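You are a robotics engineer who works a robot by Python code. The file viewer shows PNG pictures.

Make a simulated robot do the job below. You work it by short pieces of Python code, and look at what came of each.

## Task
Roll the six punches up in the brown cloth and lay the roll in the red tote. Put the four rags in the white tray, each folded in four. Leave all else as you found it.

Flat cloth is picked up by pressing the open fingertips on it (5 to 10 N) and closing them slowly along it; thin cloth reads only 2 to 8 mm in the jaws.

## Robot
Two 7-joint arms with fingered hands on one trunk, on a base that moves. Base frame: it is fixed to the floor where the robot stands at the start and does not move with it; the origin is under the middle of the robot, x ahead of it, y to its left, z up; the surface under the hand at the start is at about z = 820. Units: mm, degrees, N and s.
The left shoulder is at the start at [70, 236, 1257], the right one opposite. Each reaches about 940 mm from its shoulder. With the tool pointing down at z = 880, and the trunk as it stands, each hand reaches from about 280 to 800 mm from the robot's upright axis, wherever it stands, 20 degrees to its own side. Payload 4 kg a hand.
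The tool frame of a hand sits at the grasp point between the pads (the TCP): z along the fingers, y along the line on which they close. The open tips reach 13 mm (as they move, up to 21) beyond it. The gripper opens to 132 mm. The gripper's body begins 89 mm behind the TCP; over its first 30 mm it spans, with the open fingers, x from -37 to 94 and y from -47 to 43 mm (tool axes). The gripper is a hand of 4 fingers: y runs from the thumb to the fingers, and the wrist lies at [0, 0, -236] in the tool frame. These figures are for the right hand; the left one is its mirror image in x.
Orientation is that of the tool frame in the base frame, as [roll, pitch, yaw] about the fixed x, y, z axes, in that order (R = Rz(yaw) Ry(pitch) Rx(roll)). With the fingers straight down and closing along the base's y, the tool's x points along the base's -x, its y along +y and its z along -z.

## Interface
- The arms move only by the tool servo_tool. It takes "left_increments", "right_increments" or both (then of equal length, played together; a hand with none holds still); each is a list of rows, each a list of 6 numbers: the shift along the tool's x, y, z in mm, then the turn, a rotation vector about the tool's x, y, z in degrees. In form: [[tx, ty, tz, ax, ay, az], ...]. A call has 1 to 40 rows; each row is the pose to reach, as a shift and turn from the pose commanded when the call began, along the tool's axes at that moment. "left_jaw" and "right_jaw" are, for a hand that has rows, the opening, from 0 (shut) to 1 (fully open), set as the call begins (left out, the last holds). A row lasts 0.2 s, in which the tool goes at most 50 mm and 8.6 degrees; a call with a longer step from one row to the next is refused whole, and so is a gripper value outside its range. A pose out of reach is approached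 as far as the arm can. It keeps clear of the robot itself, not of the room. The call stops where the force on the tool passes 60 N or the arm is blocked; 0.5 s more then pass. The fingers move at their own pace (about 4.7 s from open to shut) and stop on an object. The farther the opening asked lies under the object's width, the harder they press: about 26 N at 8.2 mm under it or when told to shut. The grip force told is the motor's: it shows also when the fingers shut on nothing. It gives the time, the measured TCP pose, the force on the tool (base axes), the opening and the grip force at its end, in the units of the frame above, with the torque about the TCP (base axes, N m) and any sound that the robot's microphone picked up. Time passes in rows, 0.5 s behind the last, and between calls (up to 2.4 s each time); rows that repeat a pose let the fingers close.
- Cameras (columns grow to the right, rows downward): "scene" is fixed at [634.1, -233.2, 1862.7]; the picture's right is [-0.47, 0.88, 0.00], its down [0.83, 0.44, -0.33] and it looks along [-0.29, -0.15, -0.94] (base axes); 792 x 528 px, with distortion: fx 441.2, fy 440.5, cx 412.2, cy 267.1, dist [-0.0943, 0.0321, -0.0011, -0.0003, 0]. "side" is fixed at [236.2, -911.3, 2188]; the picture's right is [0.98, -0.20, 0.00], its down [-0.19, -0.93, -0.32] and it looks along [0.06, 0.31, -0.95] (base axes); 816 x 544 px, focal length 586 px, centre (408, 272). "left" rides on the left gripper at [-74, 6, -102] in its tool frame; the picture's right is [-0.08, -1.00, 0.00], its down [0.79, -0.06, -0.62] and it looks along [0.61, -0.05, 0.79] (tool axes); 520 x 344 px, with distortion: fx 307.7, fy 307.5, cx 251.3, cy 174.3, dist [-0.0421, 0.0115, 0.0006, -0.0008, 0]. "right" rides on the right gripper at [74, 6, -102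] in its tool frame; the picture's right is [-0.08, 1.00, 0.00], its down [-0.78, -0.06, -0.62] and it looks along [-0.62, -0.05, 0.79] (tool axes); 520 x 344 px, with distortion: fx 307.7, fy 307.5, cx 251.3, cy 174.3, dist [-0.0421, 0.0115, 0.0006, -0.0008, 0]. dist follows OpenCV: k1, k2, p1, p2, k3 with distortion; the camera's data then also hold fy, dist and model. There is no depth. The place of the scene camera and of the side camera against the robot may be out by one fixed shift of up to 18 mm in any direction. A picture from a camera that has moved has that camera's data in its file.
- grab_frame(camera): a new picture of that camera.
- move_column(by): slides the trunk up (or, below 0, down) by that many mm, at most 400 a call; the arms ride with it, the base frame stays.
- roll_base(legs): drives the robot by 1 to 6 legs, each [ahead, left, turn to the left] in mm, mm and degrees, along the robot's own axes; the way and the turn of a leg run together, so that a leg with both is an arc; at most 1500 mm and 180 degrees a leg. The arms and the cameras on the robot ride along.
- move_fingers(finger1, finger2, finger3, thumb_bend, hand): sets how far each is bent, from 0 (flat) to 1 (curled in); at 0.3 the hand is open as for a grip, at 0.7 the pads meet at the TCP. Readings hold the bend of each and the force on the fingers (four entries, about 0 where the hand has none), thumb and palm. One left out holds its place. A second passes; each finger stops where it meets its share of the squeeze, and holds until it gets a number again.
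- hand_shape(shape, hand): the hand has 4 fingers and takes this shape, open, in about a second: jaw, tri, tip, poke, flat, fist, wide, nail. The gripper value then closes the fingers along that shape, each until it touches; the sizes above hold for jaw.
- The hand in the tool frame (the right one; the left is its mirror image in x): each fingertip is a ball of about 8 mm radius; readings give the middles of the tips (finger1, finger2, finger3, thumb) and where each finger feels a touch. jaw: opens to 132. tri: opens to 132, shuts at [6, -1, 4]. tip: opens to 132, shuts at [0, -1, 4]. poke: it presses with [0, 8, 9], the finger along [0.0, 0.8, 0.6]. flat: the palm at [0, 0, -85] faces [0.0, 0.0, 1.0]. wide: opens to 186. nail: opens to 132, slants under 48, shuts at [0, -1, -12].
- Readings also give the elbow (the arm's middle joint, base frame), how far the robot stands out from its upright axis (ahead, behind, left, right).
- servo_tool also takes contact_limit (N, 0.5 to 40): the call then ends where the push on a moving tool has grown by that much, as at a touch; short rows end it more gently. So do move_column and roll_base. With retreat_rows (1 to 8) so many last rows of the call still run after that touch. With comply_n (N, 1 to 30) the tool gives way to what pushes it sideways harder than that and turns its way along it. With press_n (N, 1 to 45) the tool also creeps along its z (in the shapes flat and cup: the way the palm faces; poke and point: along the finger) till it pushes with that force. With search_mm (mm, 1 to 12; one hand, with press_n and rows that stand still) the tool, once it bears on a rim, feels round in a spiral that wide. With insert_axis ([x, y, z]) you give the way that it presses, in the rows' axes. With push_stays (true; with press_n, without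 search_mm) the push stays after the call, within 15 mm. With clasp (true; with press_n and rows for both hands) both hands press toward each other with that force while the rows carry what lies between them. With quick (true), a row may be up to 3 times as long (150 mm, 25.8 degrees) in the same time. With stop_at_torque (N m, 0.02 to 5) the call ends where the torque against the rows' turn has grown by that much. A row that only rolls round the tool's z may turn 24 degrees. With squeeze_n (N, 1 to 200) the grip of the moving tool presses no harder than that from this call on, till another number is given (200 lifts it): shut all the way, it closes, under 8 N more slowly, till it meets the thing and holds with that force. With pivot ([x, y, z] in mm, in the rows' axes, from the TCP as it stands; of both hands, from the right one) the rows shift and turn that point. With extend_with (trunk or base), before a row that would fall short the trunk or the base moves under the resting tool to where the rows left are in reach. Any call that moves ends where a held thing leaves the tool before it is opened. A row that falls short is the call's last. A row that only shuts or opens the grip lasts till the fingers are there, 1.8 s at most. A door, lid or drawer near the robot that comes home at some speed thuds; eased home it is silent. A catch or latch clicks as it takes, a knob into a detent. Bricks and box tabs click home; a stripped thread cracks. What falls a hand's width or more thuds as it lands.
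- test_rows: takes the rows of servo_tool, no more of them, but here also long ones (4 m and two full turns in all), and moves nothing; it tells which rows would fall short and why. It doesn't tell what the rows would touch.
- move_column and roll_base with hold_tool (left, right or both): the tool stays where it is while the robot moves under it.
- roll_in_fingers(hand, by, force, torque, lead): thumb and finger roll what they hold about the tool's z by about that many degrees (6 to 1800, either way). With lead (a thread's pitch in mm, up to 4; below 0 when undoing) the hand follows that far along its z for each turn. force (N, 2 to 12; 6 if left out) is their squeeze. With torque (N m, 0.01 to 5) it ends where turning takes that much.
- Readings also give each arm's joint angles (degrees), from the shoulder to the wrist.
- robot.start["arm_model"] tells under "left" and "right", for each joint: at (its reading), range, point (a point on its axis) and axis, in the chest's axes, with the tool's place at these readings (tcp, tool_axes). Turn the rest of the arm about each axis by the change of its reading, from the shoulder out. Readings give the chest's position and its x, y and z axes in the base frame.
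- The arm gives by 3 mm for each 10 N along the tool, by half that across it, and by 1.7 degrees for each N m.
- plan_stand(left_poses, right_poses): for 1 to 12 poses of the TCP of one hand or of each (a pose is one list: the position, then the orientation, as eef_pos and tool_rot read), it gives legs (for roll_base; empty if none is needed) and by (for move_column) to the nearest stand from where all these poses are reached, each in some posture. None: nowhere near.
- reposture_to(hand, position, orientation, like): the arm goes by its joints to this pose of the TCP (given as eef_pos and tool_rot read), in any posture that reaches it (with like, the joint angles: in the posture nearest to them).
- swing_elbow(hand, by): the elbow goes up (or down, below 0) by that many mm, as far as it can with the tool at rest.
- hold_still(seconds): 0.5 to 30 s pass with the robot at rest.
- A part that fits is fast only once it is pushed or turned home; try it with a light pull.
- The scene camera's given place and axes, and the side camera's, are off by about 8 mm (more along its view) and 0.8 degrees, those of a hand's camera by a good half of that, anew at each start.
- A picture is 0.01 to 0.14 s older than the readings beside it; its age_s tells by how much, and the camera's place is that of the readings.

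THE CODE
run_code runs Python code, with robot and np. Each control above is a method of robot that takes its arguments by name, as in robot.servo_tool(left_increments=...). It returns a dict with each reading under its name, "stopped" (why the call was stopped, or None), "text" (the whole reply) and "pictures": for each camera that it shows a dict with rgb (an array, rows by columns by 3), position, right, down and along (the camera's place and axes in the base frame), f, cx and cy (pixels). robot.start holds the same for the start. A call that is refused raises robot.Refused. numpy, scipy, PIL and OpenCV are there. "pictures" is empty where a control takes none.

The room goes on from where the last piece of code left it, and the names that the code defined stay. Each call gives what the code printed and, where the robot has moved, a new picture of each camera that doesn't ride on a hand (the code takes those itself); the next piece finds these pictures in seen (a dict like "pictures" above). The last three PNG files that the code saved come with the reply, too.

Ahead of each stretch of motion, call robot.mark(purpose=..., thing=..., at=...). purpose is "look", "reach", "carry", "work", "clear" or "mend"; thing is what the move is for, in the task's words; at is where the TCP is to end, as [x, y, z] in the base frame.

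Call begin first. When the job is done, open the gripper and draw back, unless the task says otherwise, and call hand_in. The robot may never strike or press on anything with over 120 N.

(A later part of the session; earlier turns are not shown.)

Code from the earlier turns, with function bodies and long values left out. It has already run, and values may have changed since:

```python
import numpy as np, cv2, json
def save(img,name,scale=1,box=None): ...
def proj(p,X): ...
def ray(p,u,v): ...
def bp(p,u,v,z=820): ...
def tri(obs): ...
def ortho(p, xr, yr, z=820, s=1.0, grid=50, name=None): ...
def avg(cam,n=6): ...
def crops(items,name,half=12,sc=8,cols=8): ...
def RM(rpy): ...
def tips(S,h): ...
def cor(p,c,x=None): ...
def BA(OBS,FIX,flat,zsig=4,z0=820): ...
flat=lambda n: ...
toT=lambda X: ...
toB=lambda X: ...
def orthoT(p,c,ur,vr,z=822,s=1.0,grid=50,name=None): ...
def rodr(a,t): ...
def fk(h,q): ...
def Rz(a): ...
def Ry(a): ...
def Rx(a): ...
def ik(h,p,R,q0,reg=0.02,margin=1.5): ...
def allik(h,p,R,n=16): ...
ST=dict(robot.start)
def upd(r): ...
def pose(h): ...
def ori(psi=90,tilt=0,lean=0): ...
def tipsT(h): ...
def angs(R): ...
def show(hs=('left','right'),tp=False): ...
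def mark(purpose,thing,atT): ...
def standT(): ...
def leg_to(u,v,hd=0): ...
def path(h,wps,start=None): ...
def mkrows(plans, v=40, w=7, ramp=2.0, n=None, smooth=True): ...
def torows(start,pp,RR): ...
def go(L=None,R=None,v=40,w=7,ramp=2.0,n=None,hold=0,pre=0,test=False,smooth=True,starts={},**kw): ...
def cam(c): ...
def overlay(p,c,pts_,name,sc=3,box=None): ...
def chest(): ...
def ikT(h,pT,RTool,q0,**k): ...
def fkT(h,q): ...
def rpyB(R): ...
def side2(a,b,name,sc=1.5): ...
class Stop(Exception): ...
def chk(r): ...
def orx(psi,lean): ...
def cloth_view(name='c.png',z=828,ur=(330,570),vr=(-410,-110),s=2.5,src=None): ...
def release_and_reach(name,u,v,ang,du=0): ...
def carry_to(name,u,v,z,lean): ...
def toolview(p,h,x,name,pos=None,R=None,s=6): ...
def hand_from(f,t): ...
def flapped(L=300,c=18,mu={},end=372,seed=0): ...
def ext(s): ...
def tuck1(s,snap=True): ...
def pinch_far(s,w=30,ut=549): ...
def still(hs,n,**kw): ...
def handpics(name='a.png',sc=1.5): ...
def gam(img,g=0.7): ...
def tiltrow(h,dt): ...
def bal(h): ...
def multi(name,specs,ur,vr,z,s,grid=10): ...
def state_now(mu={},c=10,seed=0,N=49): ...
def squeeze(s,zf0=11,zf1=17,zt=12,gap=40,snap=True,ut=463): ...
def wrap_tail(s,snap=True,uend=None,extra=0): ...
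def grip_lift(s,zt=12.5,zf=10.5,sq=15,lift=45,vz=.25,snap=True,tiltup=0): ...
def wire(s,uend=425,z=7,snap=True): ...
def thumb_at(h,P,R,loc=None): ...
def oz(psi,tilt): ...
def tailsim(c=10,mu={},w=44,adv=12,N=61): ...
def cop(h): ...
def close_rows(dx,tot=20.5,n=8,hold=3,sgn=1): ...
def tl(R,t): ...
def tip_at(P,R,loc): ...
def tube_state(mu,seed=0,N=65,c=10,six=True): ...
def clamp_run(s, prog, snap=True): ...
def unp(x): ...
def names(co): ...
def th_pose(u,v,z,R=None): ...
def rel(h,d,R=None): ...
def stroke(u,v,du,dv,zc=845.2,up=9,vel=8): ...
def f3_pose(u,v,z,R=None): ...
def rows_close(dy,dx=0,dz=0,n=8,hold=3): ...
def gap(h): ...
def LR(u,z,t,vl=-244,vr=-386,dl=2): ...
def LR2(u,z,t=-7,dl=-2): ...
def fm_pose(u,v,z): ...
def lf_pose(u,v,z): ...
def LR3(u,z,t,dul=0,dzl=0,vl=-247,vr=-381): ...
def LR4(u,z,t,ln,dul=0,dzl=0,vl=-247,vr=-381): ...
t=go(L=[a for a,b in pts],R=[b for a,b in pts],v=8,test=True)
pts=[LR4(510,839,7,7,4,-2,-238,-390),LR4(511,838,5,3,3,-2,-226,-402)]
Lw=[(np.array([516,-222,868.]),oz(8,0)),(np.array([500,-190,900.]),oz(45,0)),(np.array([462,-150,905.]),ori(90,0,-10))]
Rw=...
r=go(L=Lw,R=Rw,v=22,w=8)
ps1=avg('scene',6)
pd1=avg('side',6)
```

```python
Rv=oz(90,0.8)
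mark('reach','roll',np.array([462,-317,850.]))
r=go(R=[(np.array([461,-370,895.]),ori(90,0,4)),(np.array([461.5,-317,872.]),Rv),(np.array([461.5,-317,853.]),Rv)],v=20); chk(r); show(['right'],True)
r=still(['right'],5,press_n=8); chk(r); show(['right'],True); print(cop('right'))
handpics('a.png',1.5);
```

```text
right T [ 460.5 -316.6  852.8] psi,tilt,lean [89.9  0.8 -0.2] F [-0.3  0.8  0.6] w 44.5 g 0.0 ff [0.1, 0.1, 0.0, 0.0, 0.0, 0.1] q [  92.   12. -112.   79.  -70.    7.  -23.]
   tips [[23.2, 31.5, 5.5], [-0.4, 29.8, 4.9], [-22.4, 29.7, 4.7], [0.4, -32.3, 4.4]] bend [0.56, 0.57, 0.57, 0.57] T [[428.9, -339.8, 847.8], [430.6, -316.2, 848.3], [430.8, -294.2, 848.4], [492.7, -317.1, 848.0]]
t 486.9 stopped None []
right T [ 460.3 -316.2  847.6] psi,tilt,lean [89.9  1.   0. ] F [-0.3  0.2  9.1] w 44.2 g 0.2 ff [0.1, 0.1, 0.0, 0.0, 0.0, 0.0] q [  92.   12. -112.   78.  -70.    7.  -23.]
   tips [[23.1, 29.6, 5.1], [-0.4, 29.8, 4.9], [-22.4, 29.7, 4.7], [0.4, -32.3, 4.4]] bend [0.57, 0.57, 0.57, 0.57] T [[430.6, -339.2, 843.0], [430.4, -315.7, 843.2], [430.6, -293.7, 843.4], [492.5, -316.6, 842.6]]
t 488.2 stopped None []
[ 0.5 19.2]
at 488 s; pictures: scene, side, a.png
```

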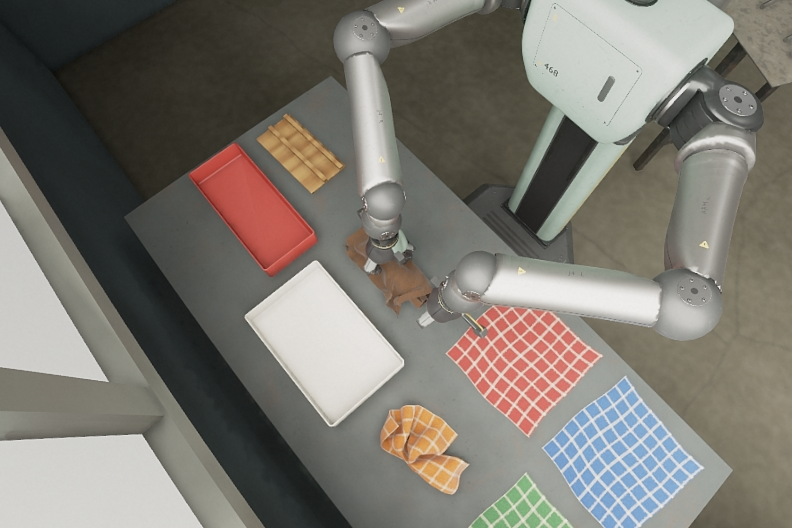

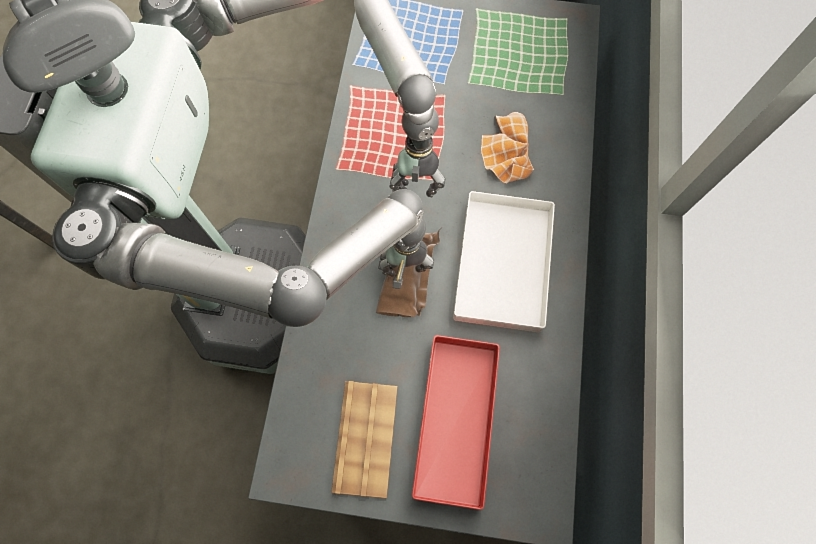

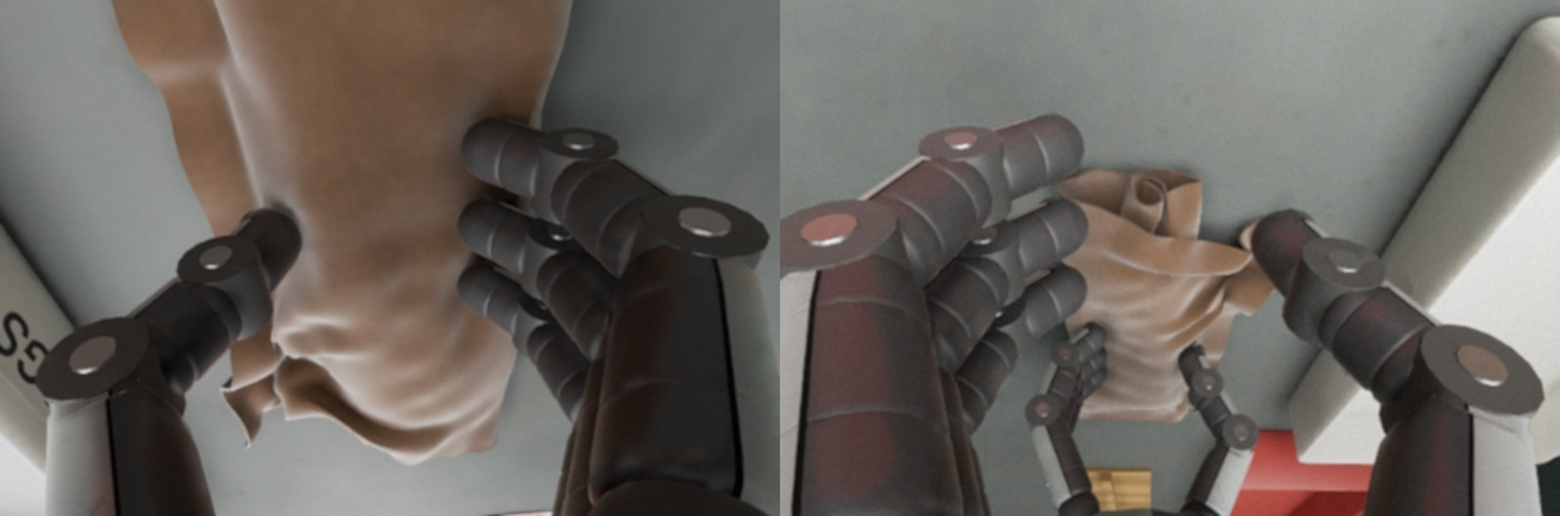

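```python
show(['left','right'], True) if False else None
print(pose('right')[0], pose('left')[0], standT())
print(tipsT('right'))
handpics('hp.png',1.5)
```

```text
[ 460.31090372 -316.16677864  847.6       ] [ 461.09799199 -150.08131723  905.7       ] (np.float64(-104.06841403936444), np.float64(-256.19815612008495), np.float64(-0.3999999999999986))
[[ 430.5861328  -339.21493426  843.01736799]
 [ 430.43066925 -315.71462713  843.22082801]
 [ 430.57254157 -293.71484124  843.4190523 ]
 [ 492.52844648 -316.62300953  842.63695741]]
at 488 s; pictures: hp.png
```

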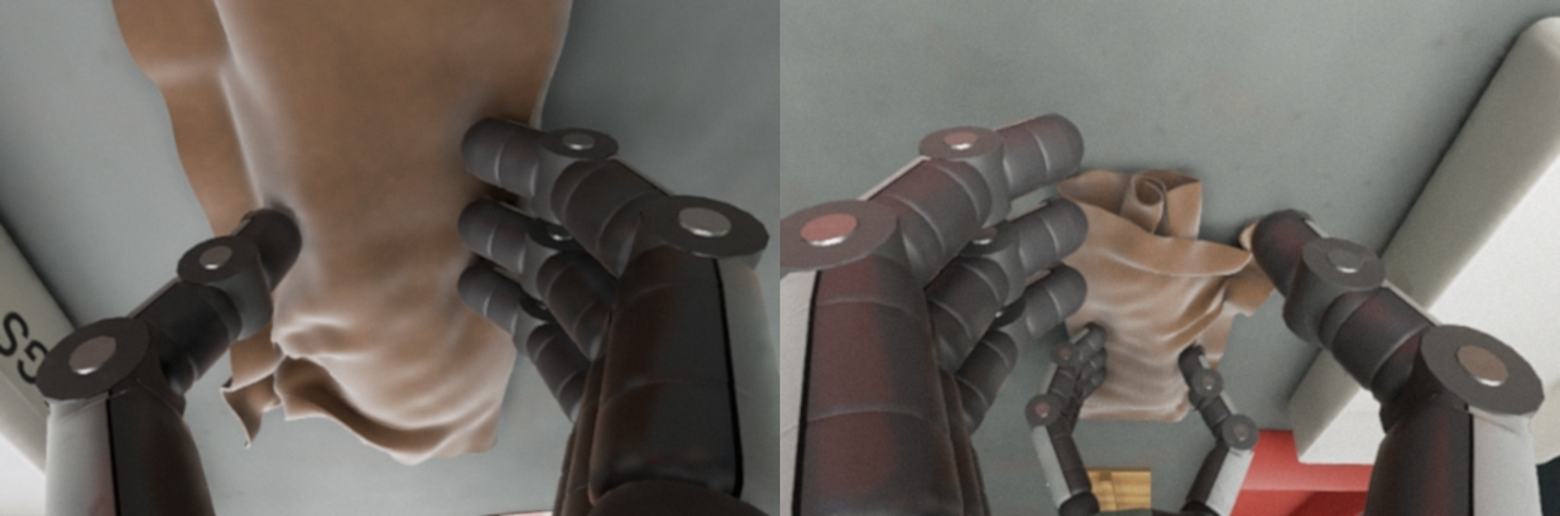

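```python
p=cam('scene'); save(p['rgb'],'s.png',2)
p=cam('side'); save(p['rgb'],'d.png',2)
```

```text
at 488 s; pictures: s.png, d.png
```

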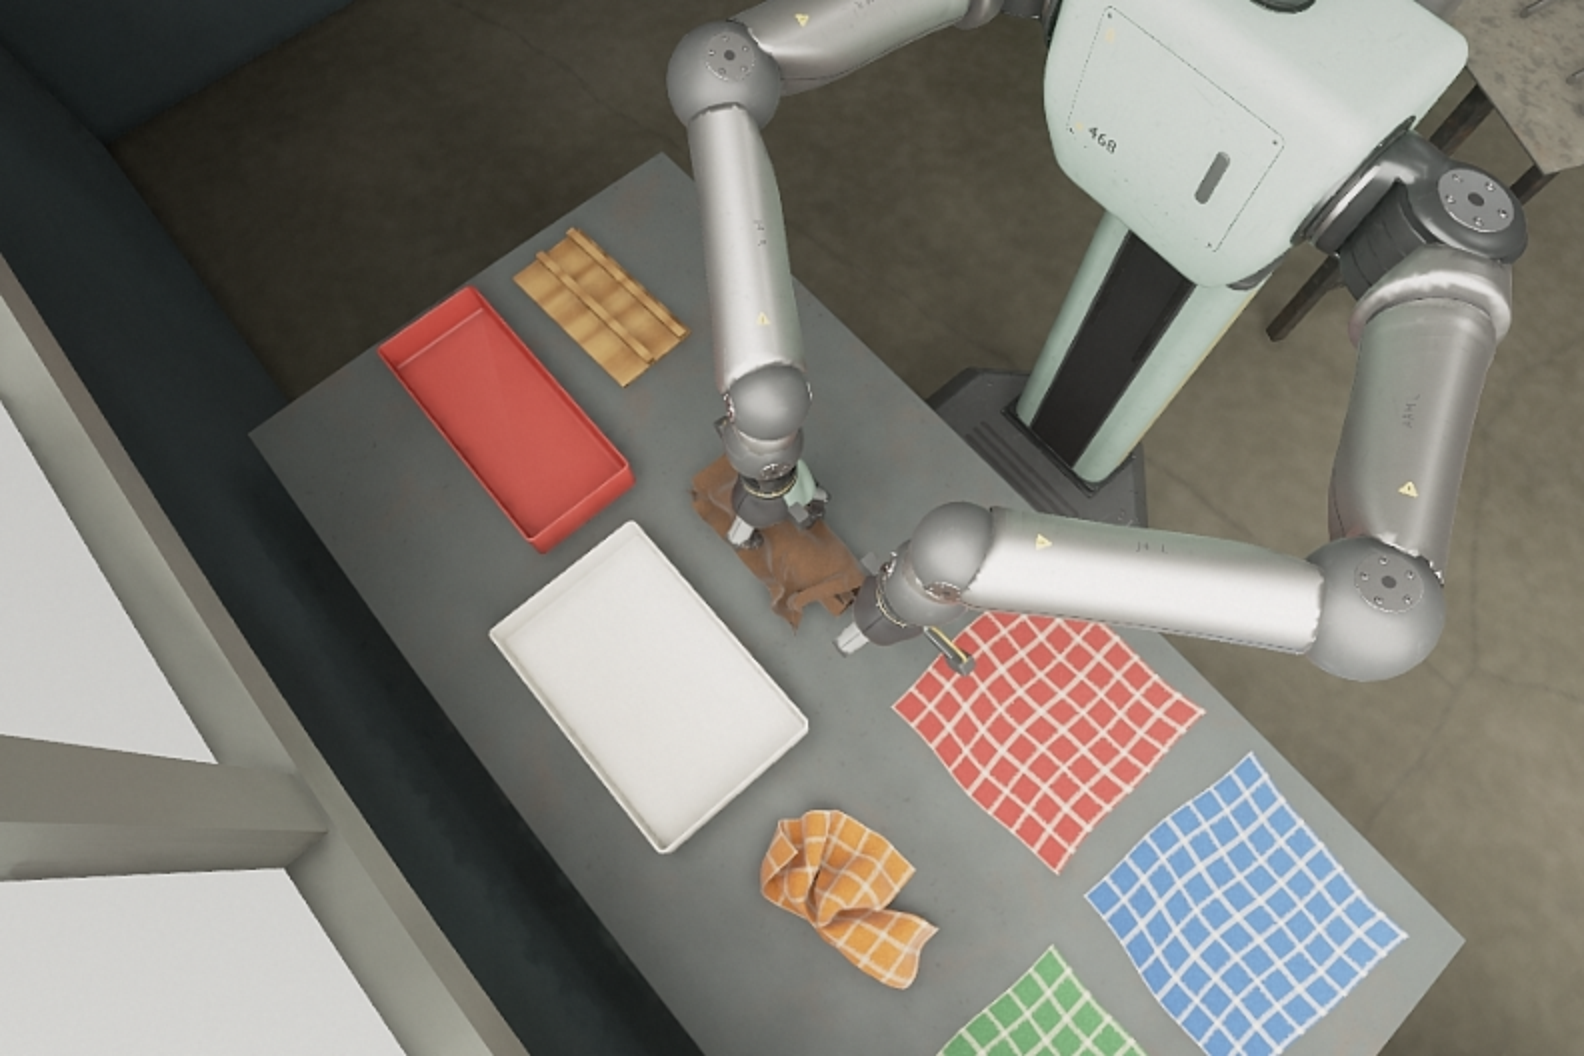

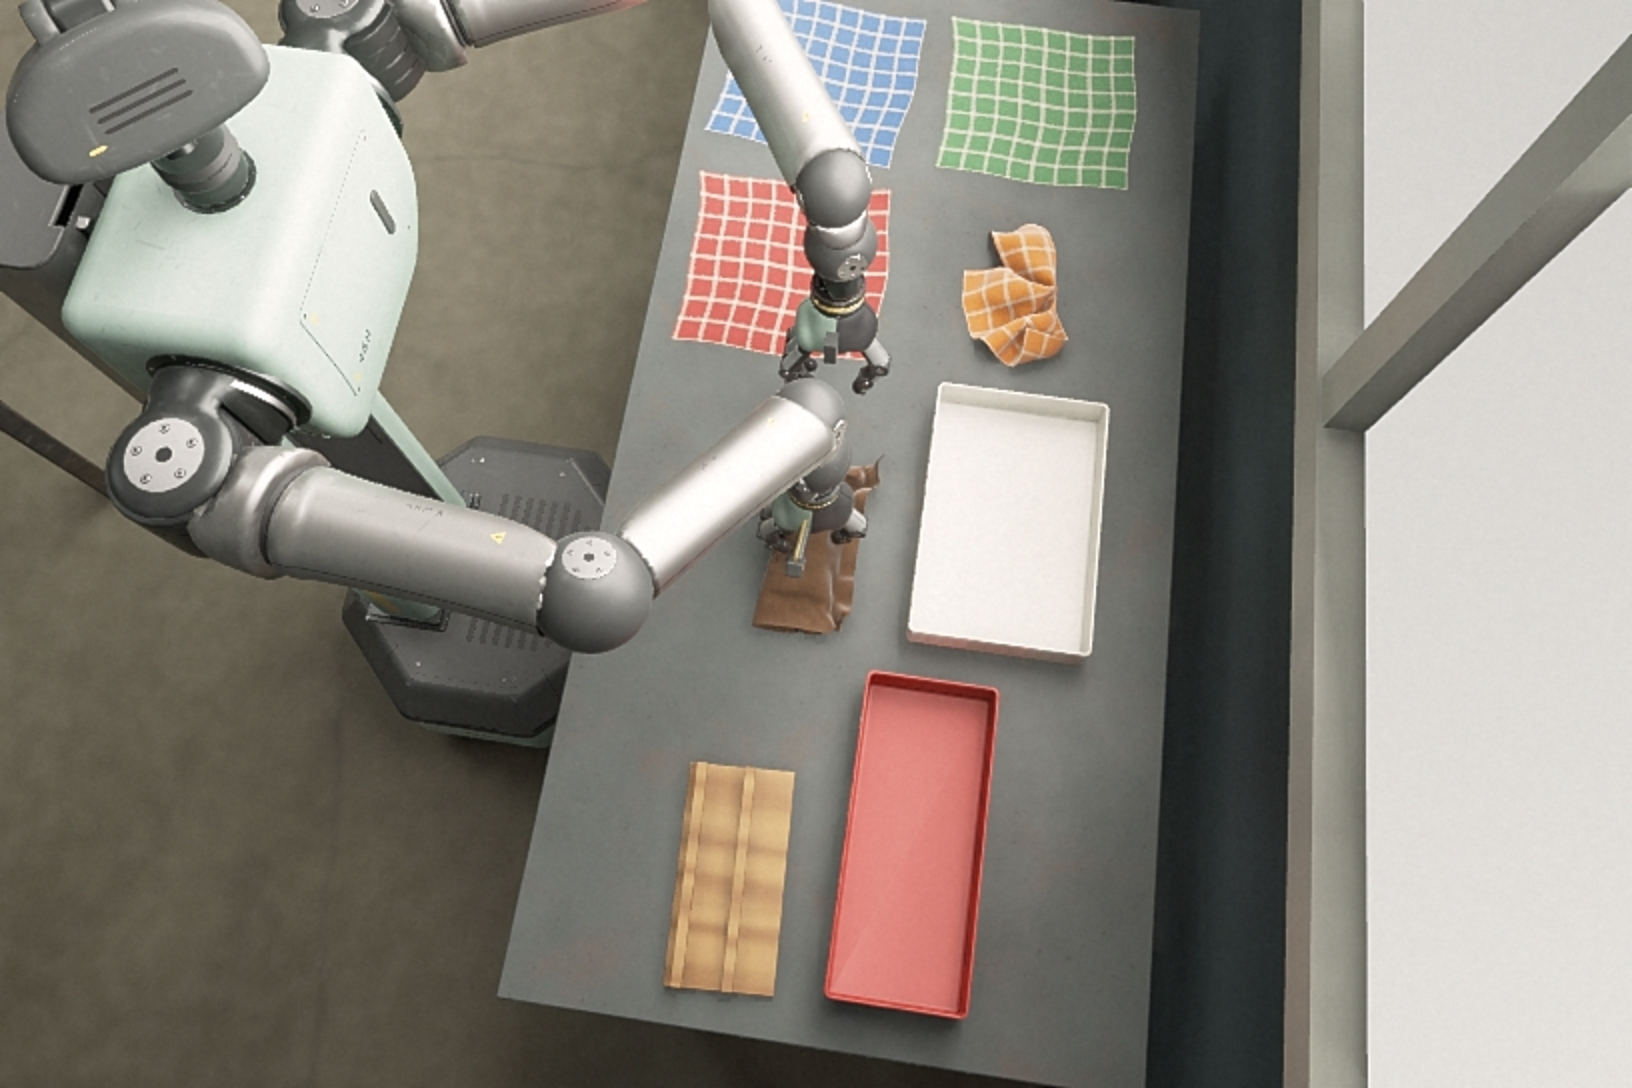

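```python
mark('reach','roll of punches',(458,-316,846))
r=chk(upd(robot.servo_tool(right_increments=rows_close(2,0.6,n=8,hold=4),right_jaw=0,press_n=9,squeeze_n=10)))
show(['right'],True); print(gap('right'),cop('right'))
handpics('hp.png',1.5)
```

```text
right T [ 460.  -315.5  848.8] psi,tilt,lean [89.9  0.1  0. ] F [1.1 1.7 6.7] w 21.8 g 9.9 ff [0.0, 0.1, 0.0, 0.0, 0.0, 0.0] q [  92.   12. -112.   80.  -70.    6.  -22.]
   tips [[22.4, 10.2, 5.2], [-0.2, 6.8, 3.6], [-23.1, 10.5, 3.2], [-0.6, -25.8, 2.9]] bend [0.69, 0.7, 0.69, 0.59] T [[449.7, -337.9, 843.6], [453.2, -315.3, 845.2], [449.5, -292.4, 845.6], [485.8, -315.0, 845.9]]
t 491.1 stopped None []
32.6 [ 23.5 -16.4]
at 492 s; pictures: scene, side, hp.png
```

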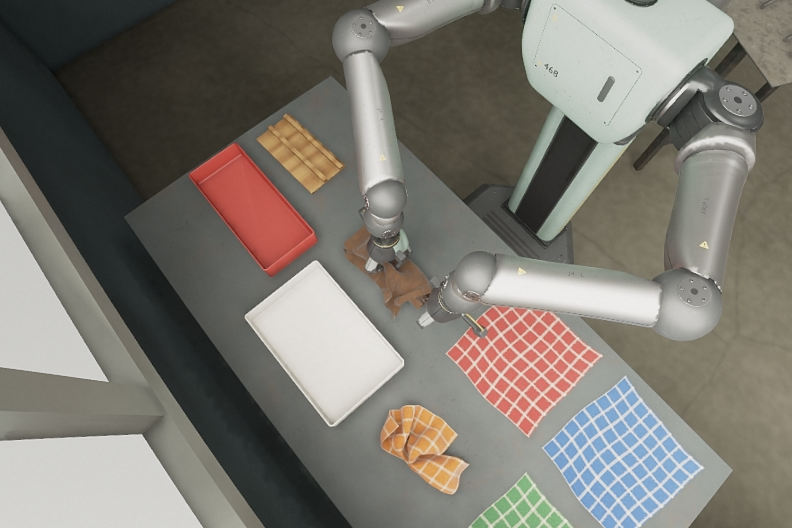

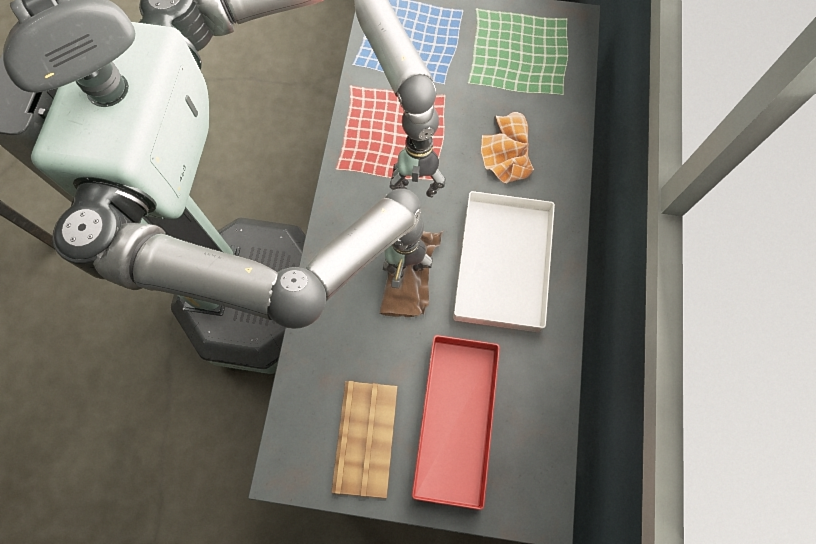

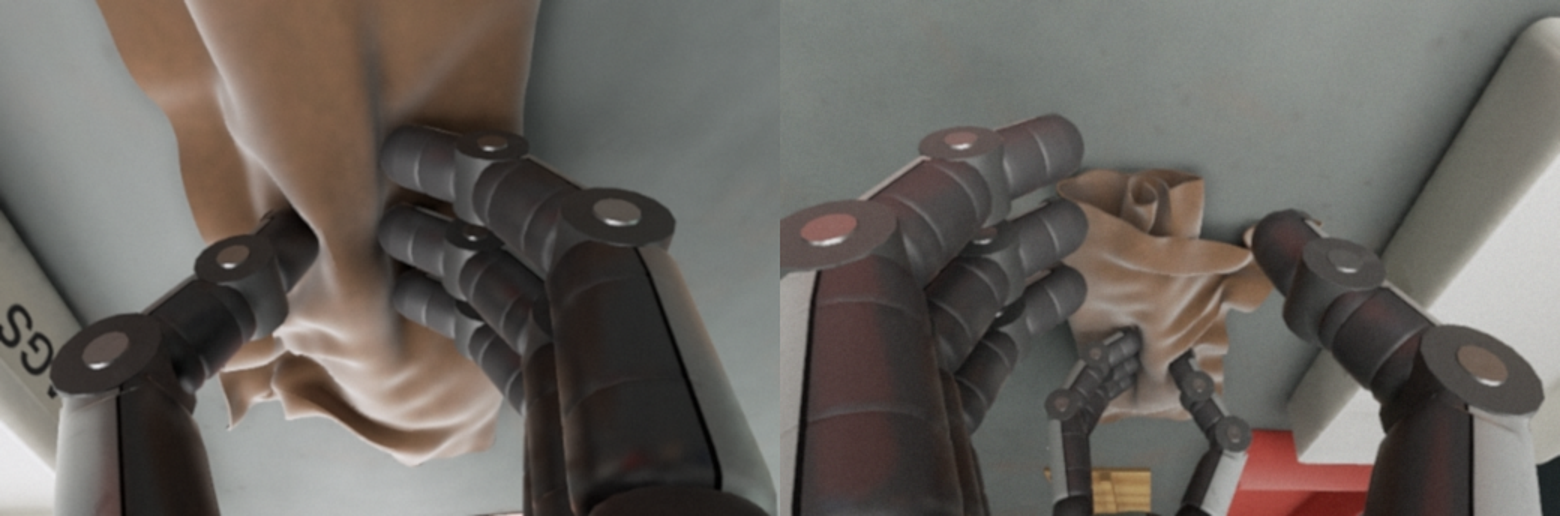

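```python
r=chk(still(['right'],7,right_jaw=0,press_n=5,squeeze_n=18))
show(['right'],True); print(gap('right'),cop('right'))
handpics('hp.png',1.5)
```

```text
right T [ 459.3 -315.7  850.6] psi,tilt,lean [89.9  0.  -0. ] F [1.5 1.6 5. ] w 17.3 g 17.9 ff [0.1, 0.1, 0.1, 0.0, 0.0, 0.0] q [  92.   13. -111.   80.  -70.    5.  -22.]
   tips [[23.1, 6.3, 4.1], [0.0, 6.9, 6.1], [-22.6, 7.8, 2.9], [0.5, -24.5, 2.8]] bend [0.71, 0.7, 0.71, 0.6] T [[452.9, -338.8, 846.5], [452.4, -315.7, 844.5], [451.5, -293.1, 847.7], [483.8, -316.2, 847.8]]
t 496.9 stopped None []
31.6 [ 22.7 -15.4]
at 498 s; pictures: scene, side, hp.png
```

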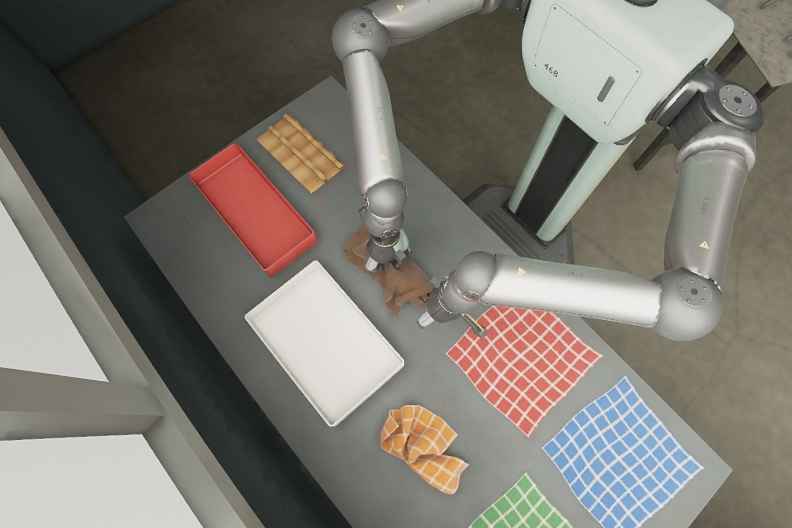

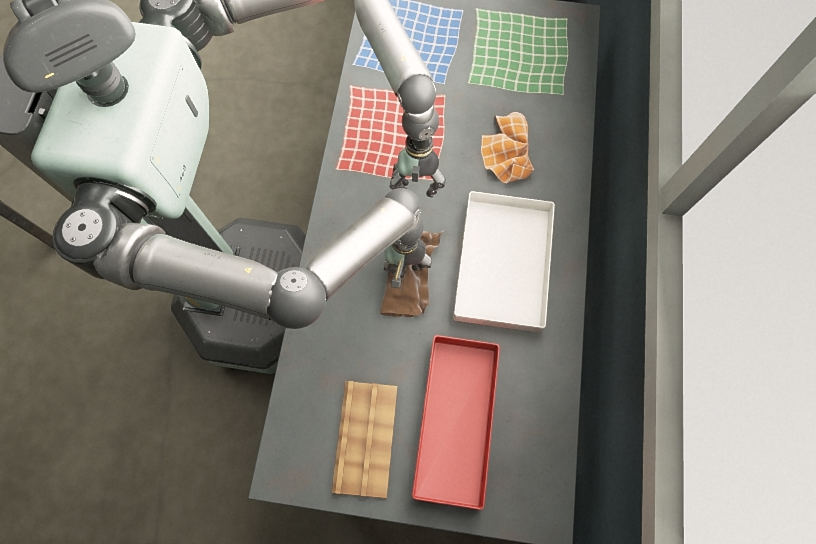

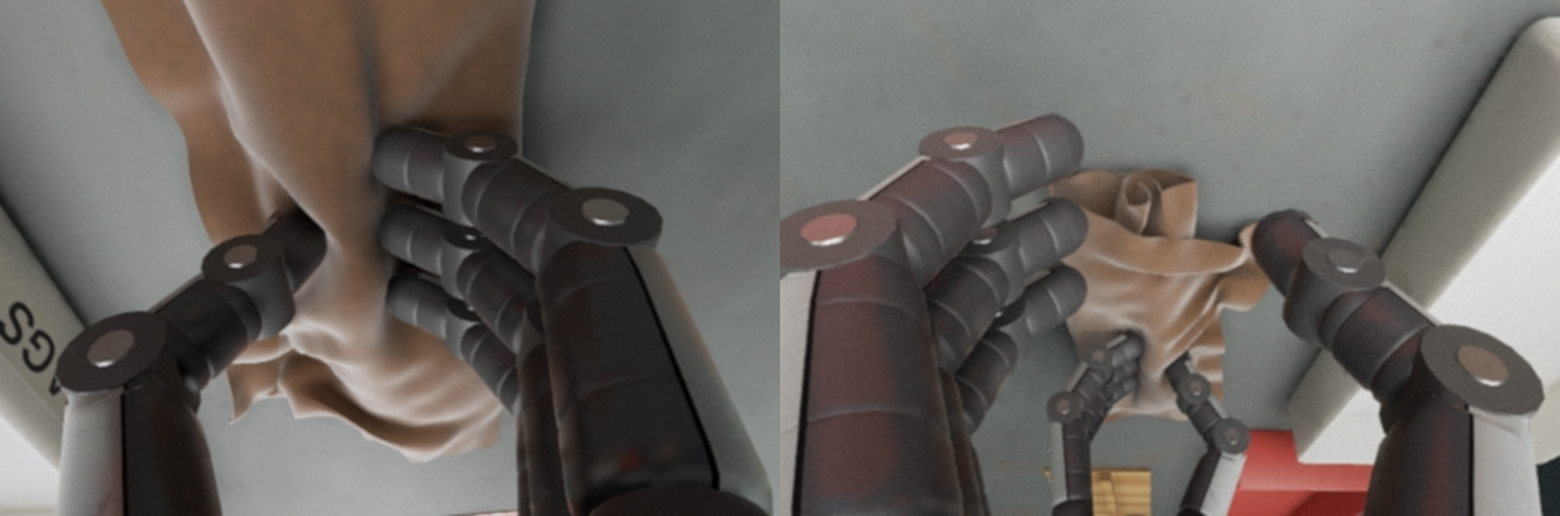

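```python
mark('carry','roll of punches',(460,-316,872))
p,R=pose('right')
r=chk(go(R=[((460,-316,868),R)],v=4,hold=3))
show(['right'],True); print(gap('right'),cop('right'),toT(ST['right_ft_torque']))
handpics('hp.png',1.5)
```

```text
right T [ 459.4 -316.5  864.9] psi,tilt,lean [89.9  0.3 -0.1] F [-0.3  0.9 -1.4] w 1.7 g 17.7 ff [0.0, 0.1, 0.0, 0.1, 0.1, 0.1] q [  94.   13. -110.   81.  -71.    6.  -22.]
   tips [[23.2, -6.3, 2.3], [1.2, 5.3, 6.9], [-23.0, -2.0, 1.7], [0.0, -11.7, 0.8]] bend [0.76, 0.7, 0.75, 0.66] T [[465.6, -339.7, 862.6], [454.0, -317.7, 858.0], [461.4, -293.5, 863.1], [471.1, -316.5, 864.0]]
t 500.5 stopped None []
18.1 [125.  -45.2] [-0.11290569 -0.04064855 -0.01      ]
at 501 s; pictures: scene, side, hp.png
```

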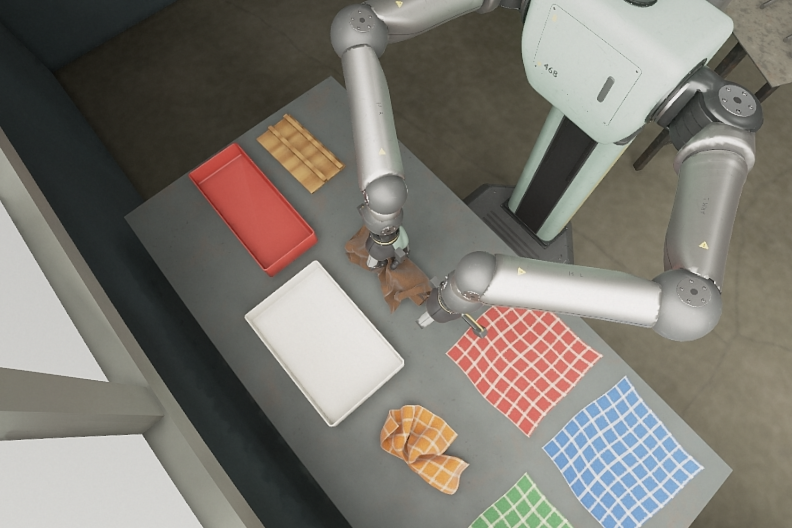

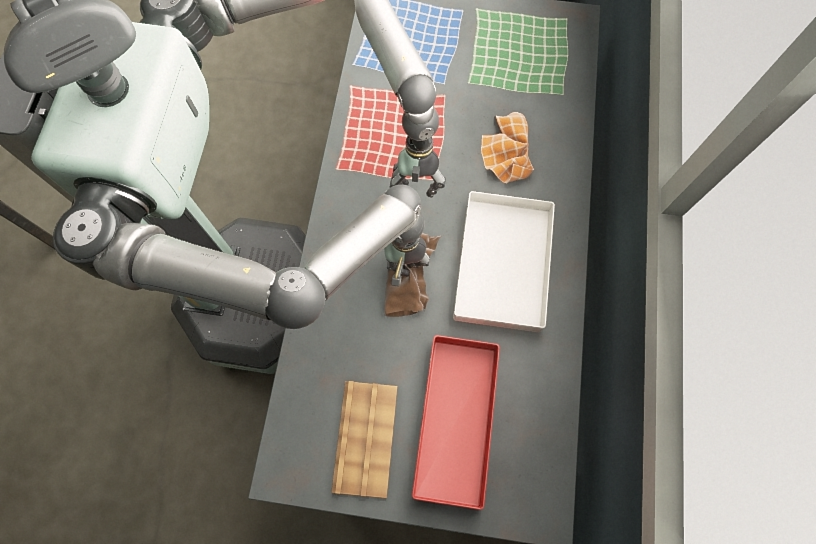

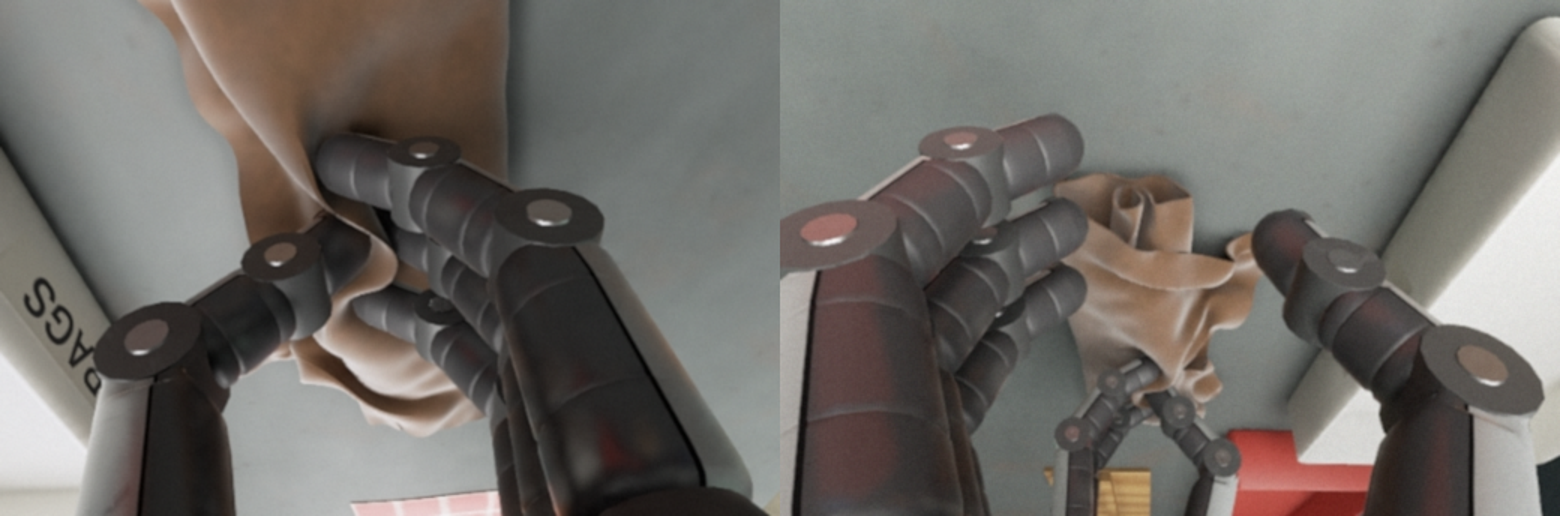

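```python
pl=avg('left',6); pr=avg('right',6)
save(gam(pl['rgb'],0.7),'a.png',5,box=(150,80,350,300))
save(gam(pr['rgb'],0.7),'b.png',3)
cloth_view('c.png',z=835,ur=(380,560),vr=(-460,-160),s=3.5)
```

```text
at 501 s; pictures: a.png, b.png
```

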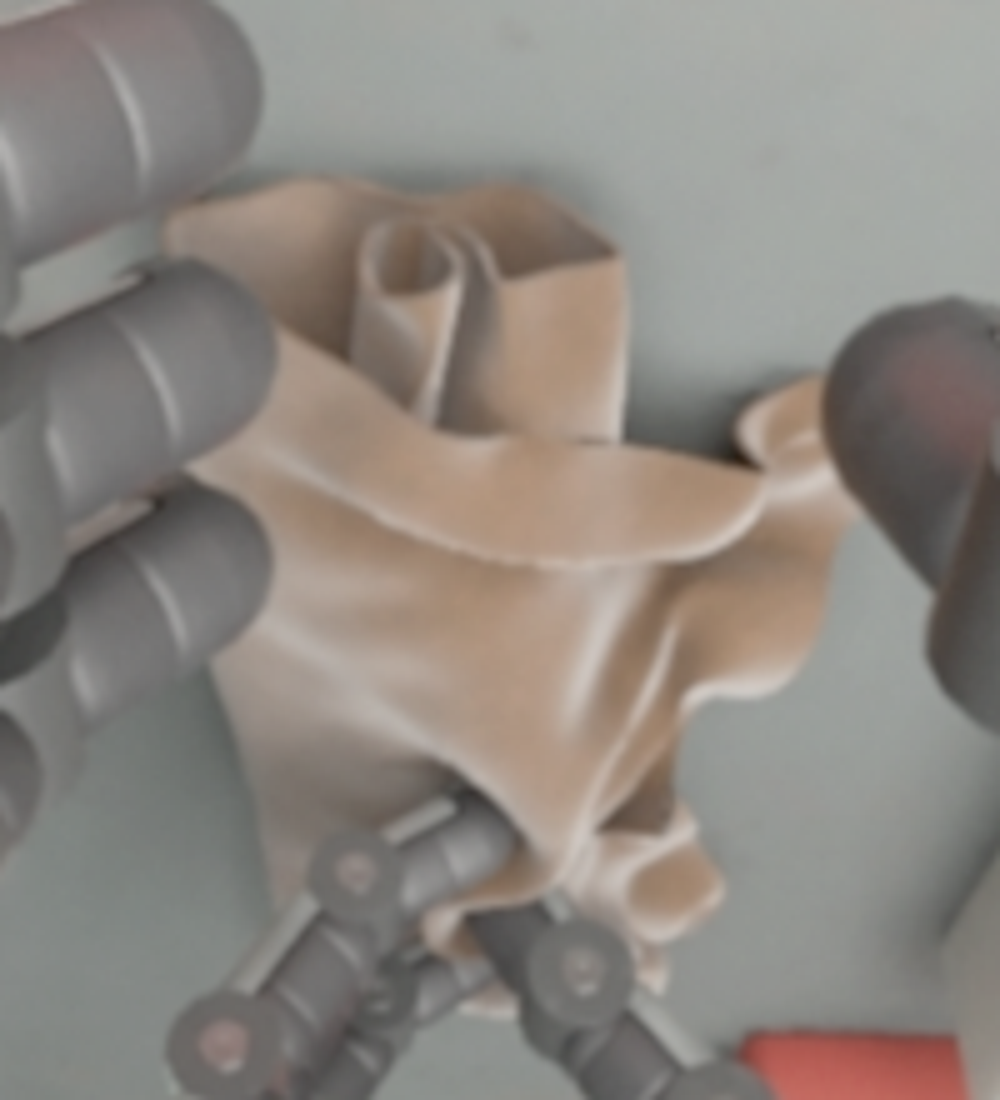

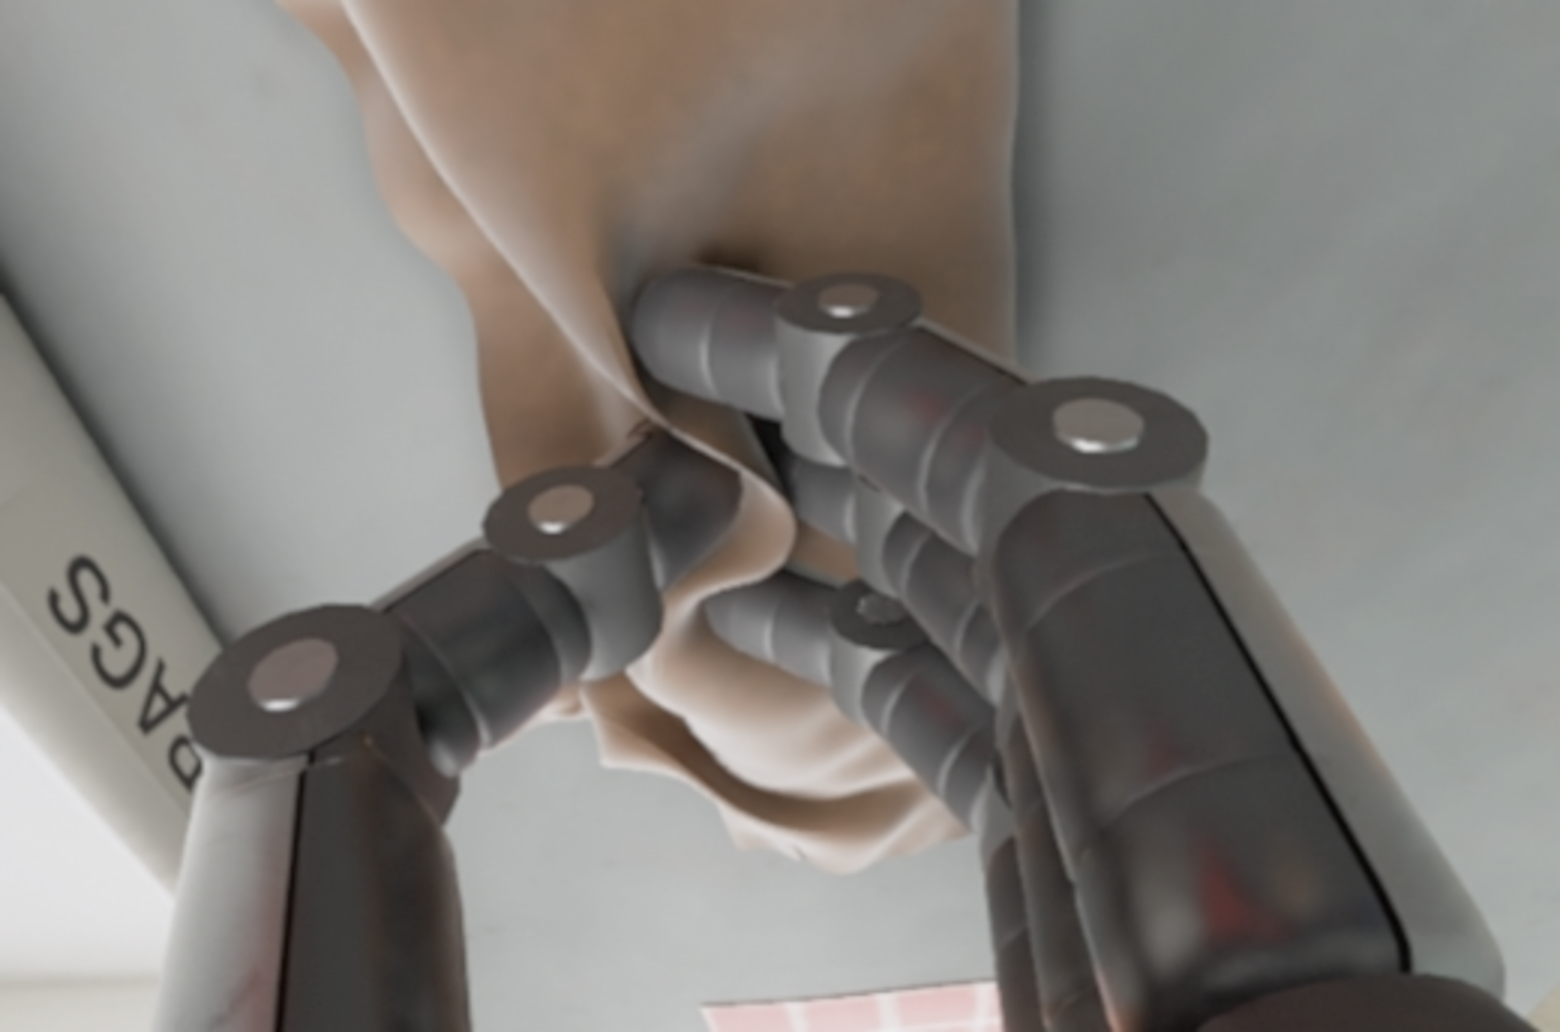

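```python
ps=avg('scene',6); pd=avg('side',6)
multi('c.png',[(ps,'scene'),(pd,'side'),(pr,'right'),(pl,'left')],(390,540),(-460,-160),830,3.0,grid=10)
p0=robot.start['pictures']['scene']
im=orthoT(p0,'scene',(200,620),(-560,-60),z=822,s=1.6,grid=20); im.save('b.png')
```

```text
at 501 s; pictures: c.png, b.png
```

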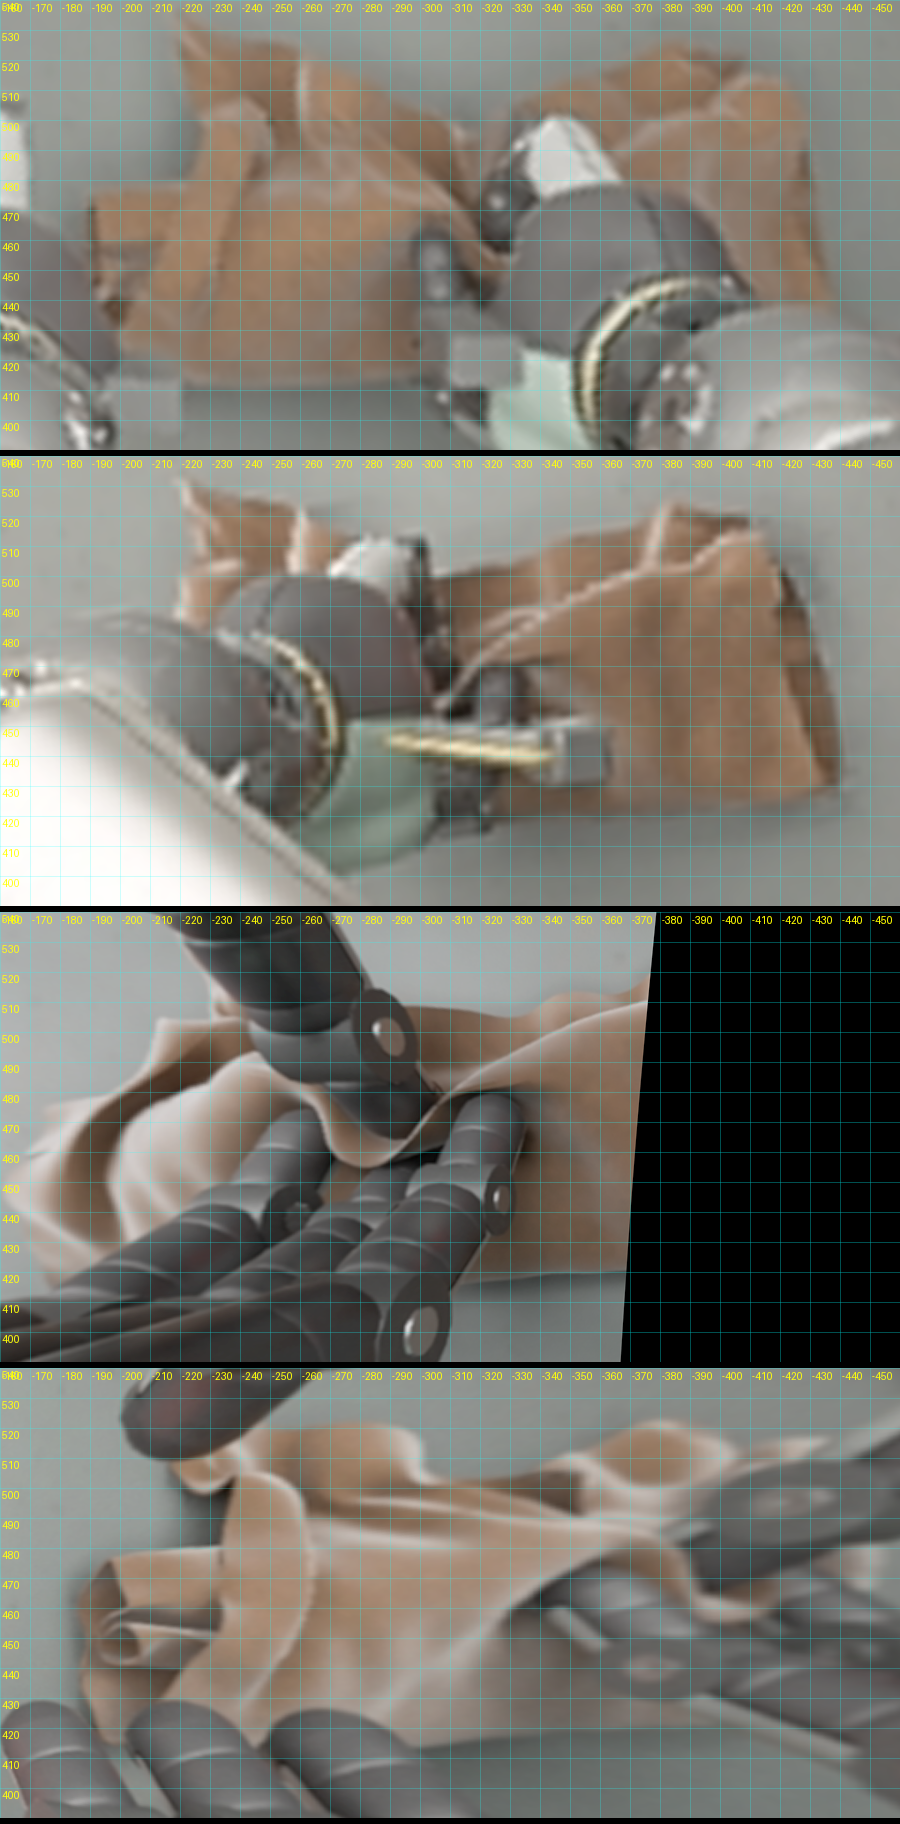

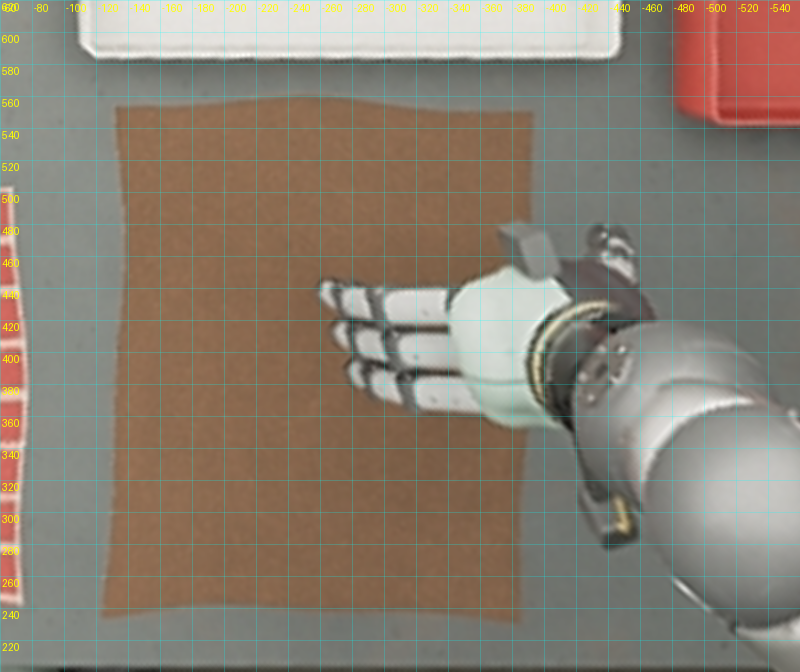

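```python
p,R=pose('right')
r=chk(go(R=[((457,-316.5,877),R)],v=4,hold=3))
show(['right'],True); print(gap('right'),toT(ST['right_ft_torque']))
pl2=avg('left',4); pr2=avg('right',4)
save(gam(pl2['rgb'],0.7),'a.png',4,box=(150,80,350,300))
save(gam(pr2['rgb'],0.7),'b.png',2.5)
```

```text
right T [ 457.  -317.1  877.4] psi,tilt,lean [89.9  0.3 -0.2] F [-0.   0.9 -3.4] w 0.0 g 18.0 ff [0.0, 0.1, 0.0, 0.1, 0.0, 0.1] q [  97.   13. -114.   83.  -69.    9.  -19.]
   tips [[23.5, -8.4, 2.2], [0.3, 6.4, 7.9], [-22.8, -4.2, 2.2], [-0.8, -8.9, 0.7]] bend [0.77, 0.69, 0.75, 0.68] T [[465.4, -340.7, 875.2], [450.6, -317.4, 869.5], [461.3, -294.3, 875.1], [465.9, -316.3, 876.7]]
t 502.8 stopped None []
16.9 [-0.11027164 -0.01844356  0.        ]
at 503 s; pictures: scene, side, a.png, b.png
```

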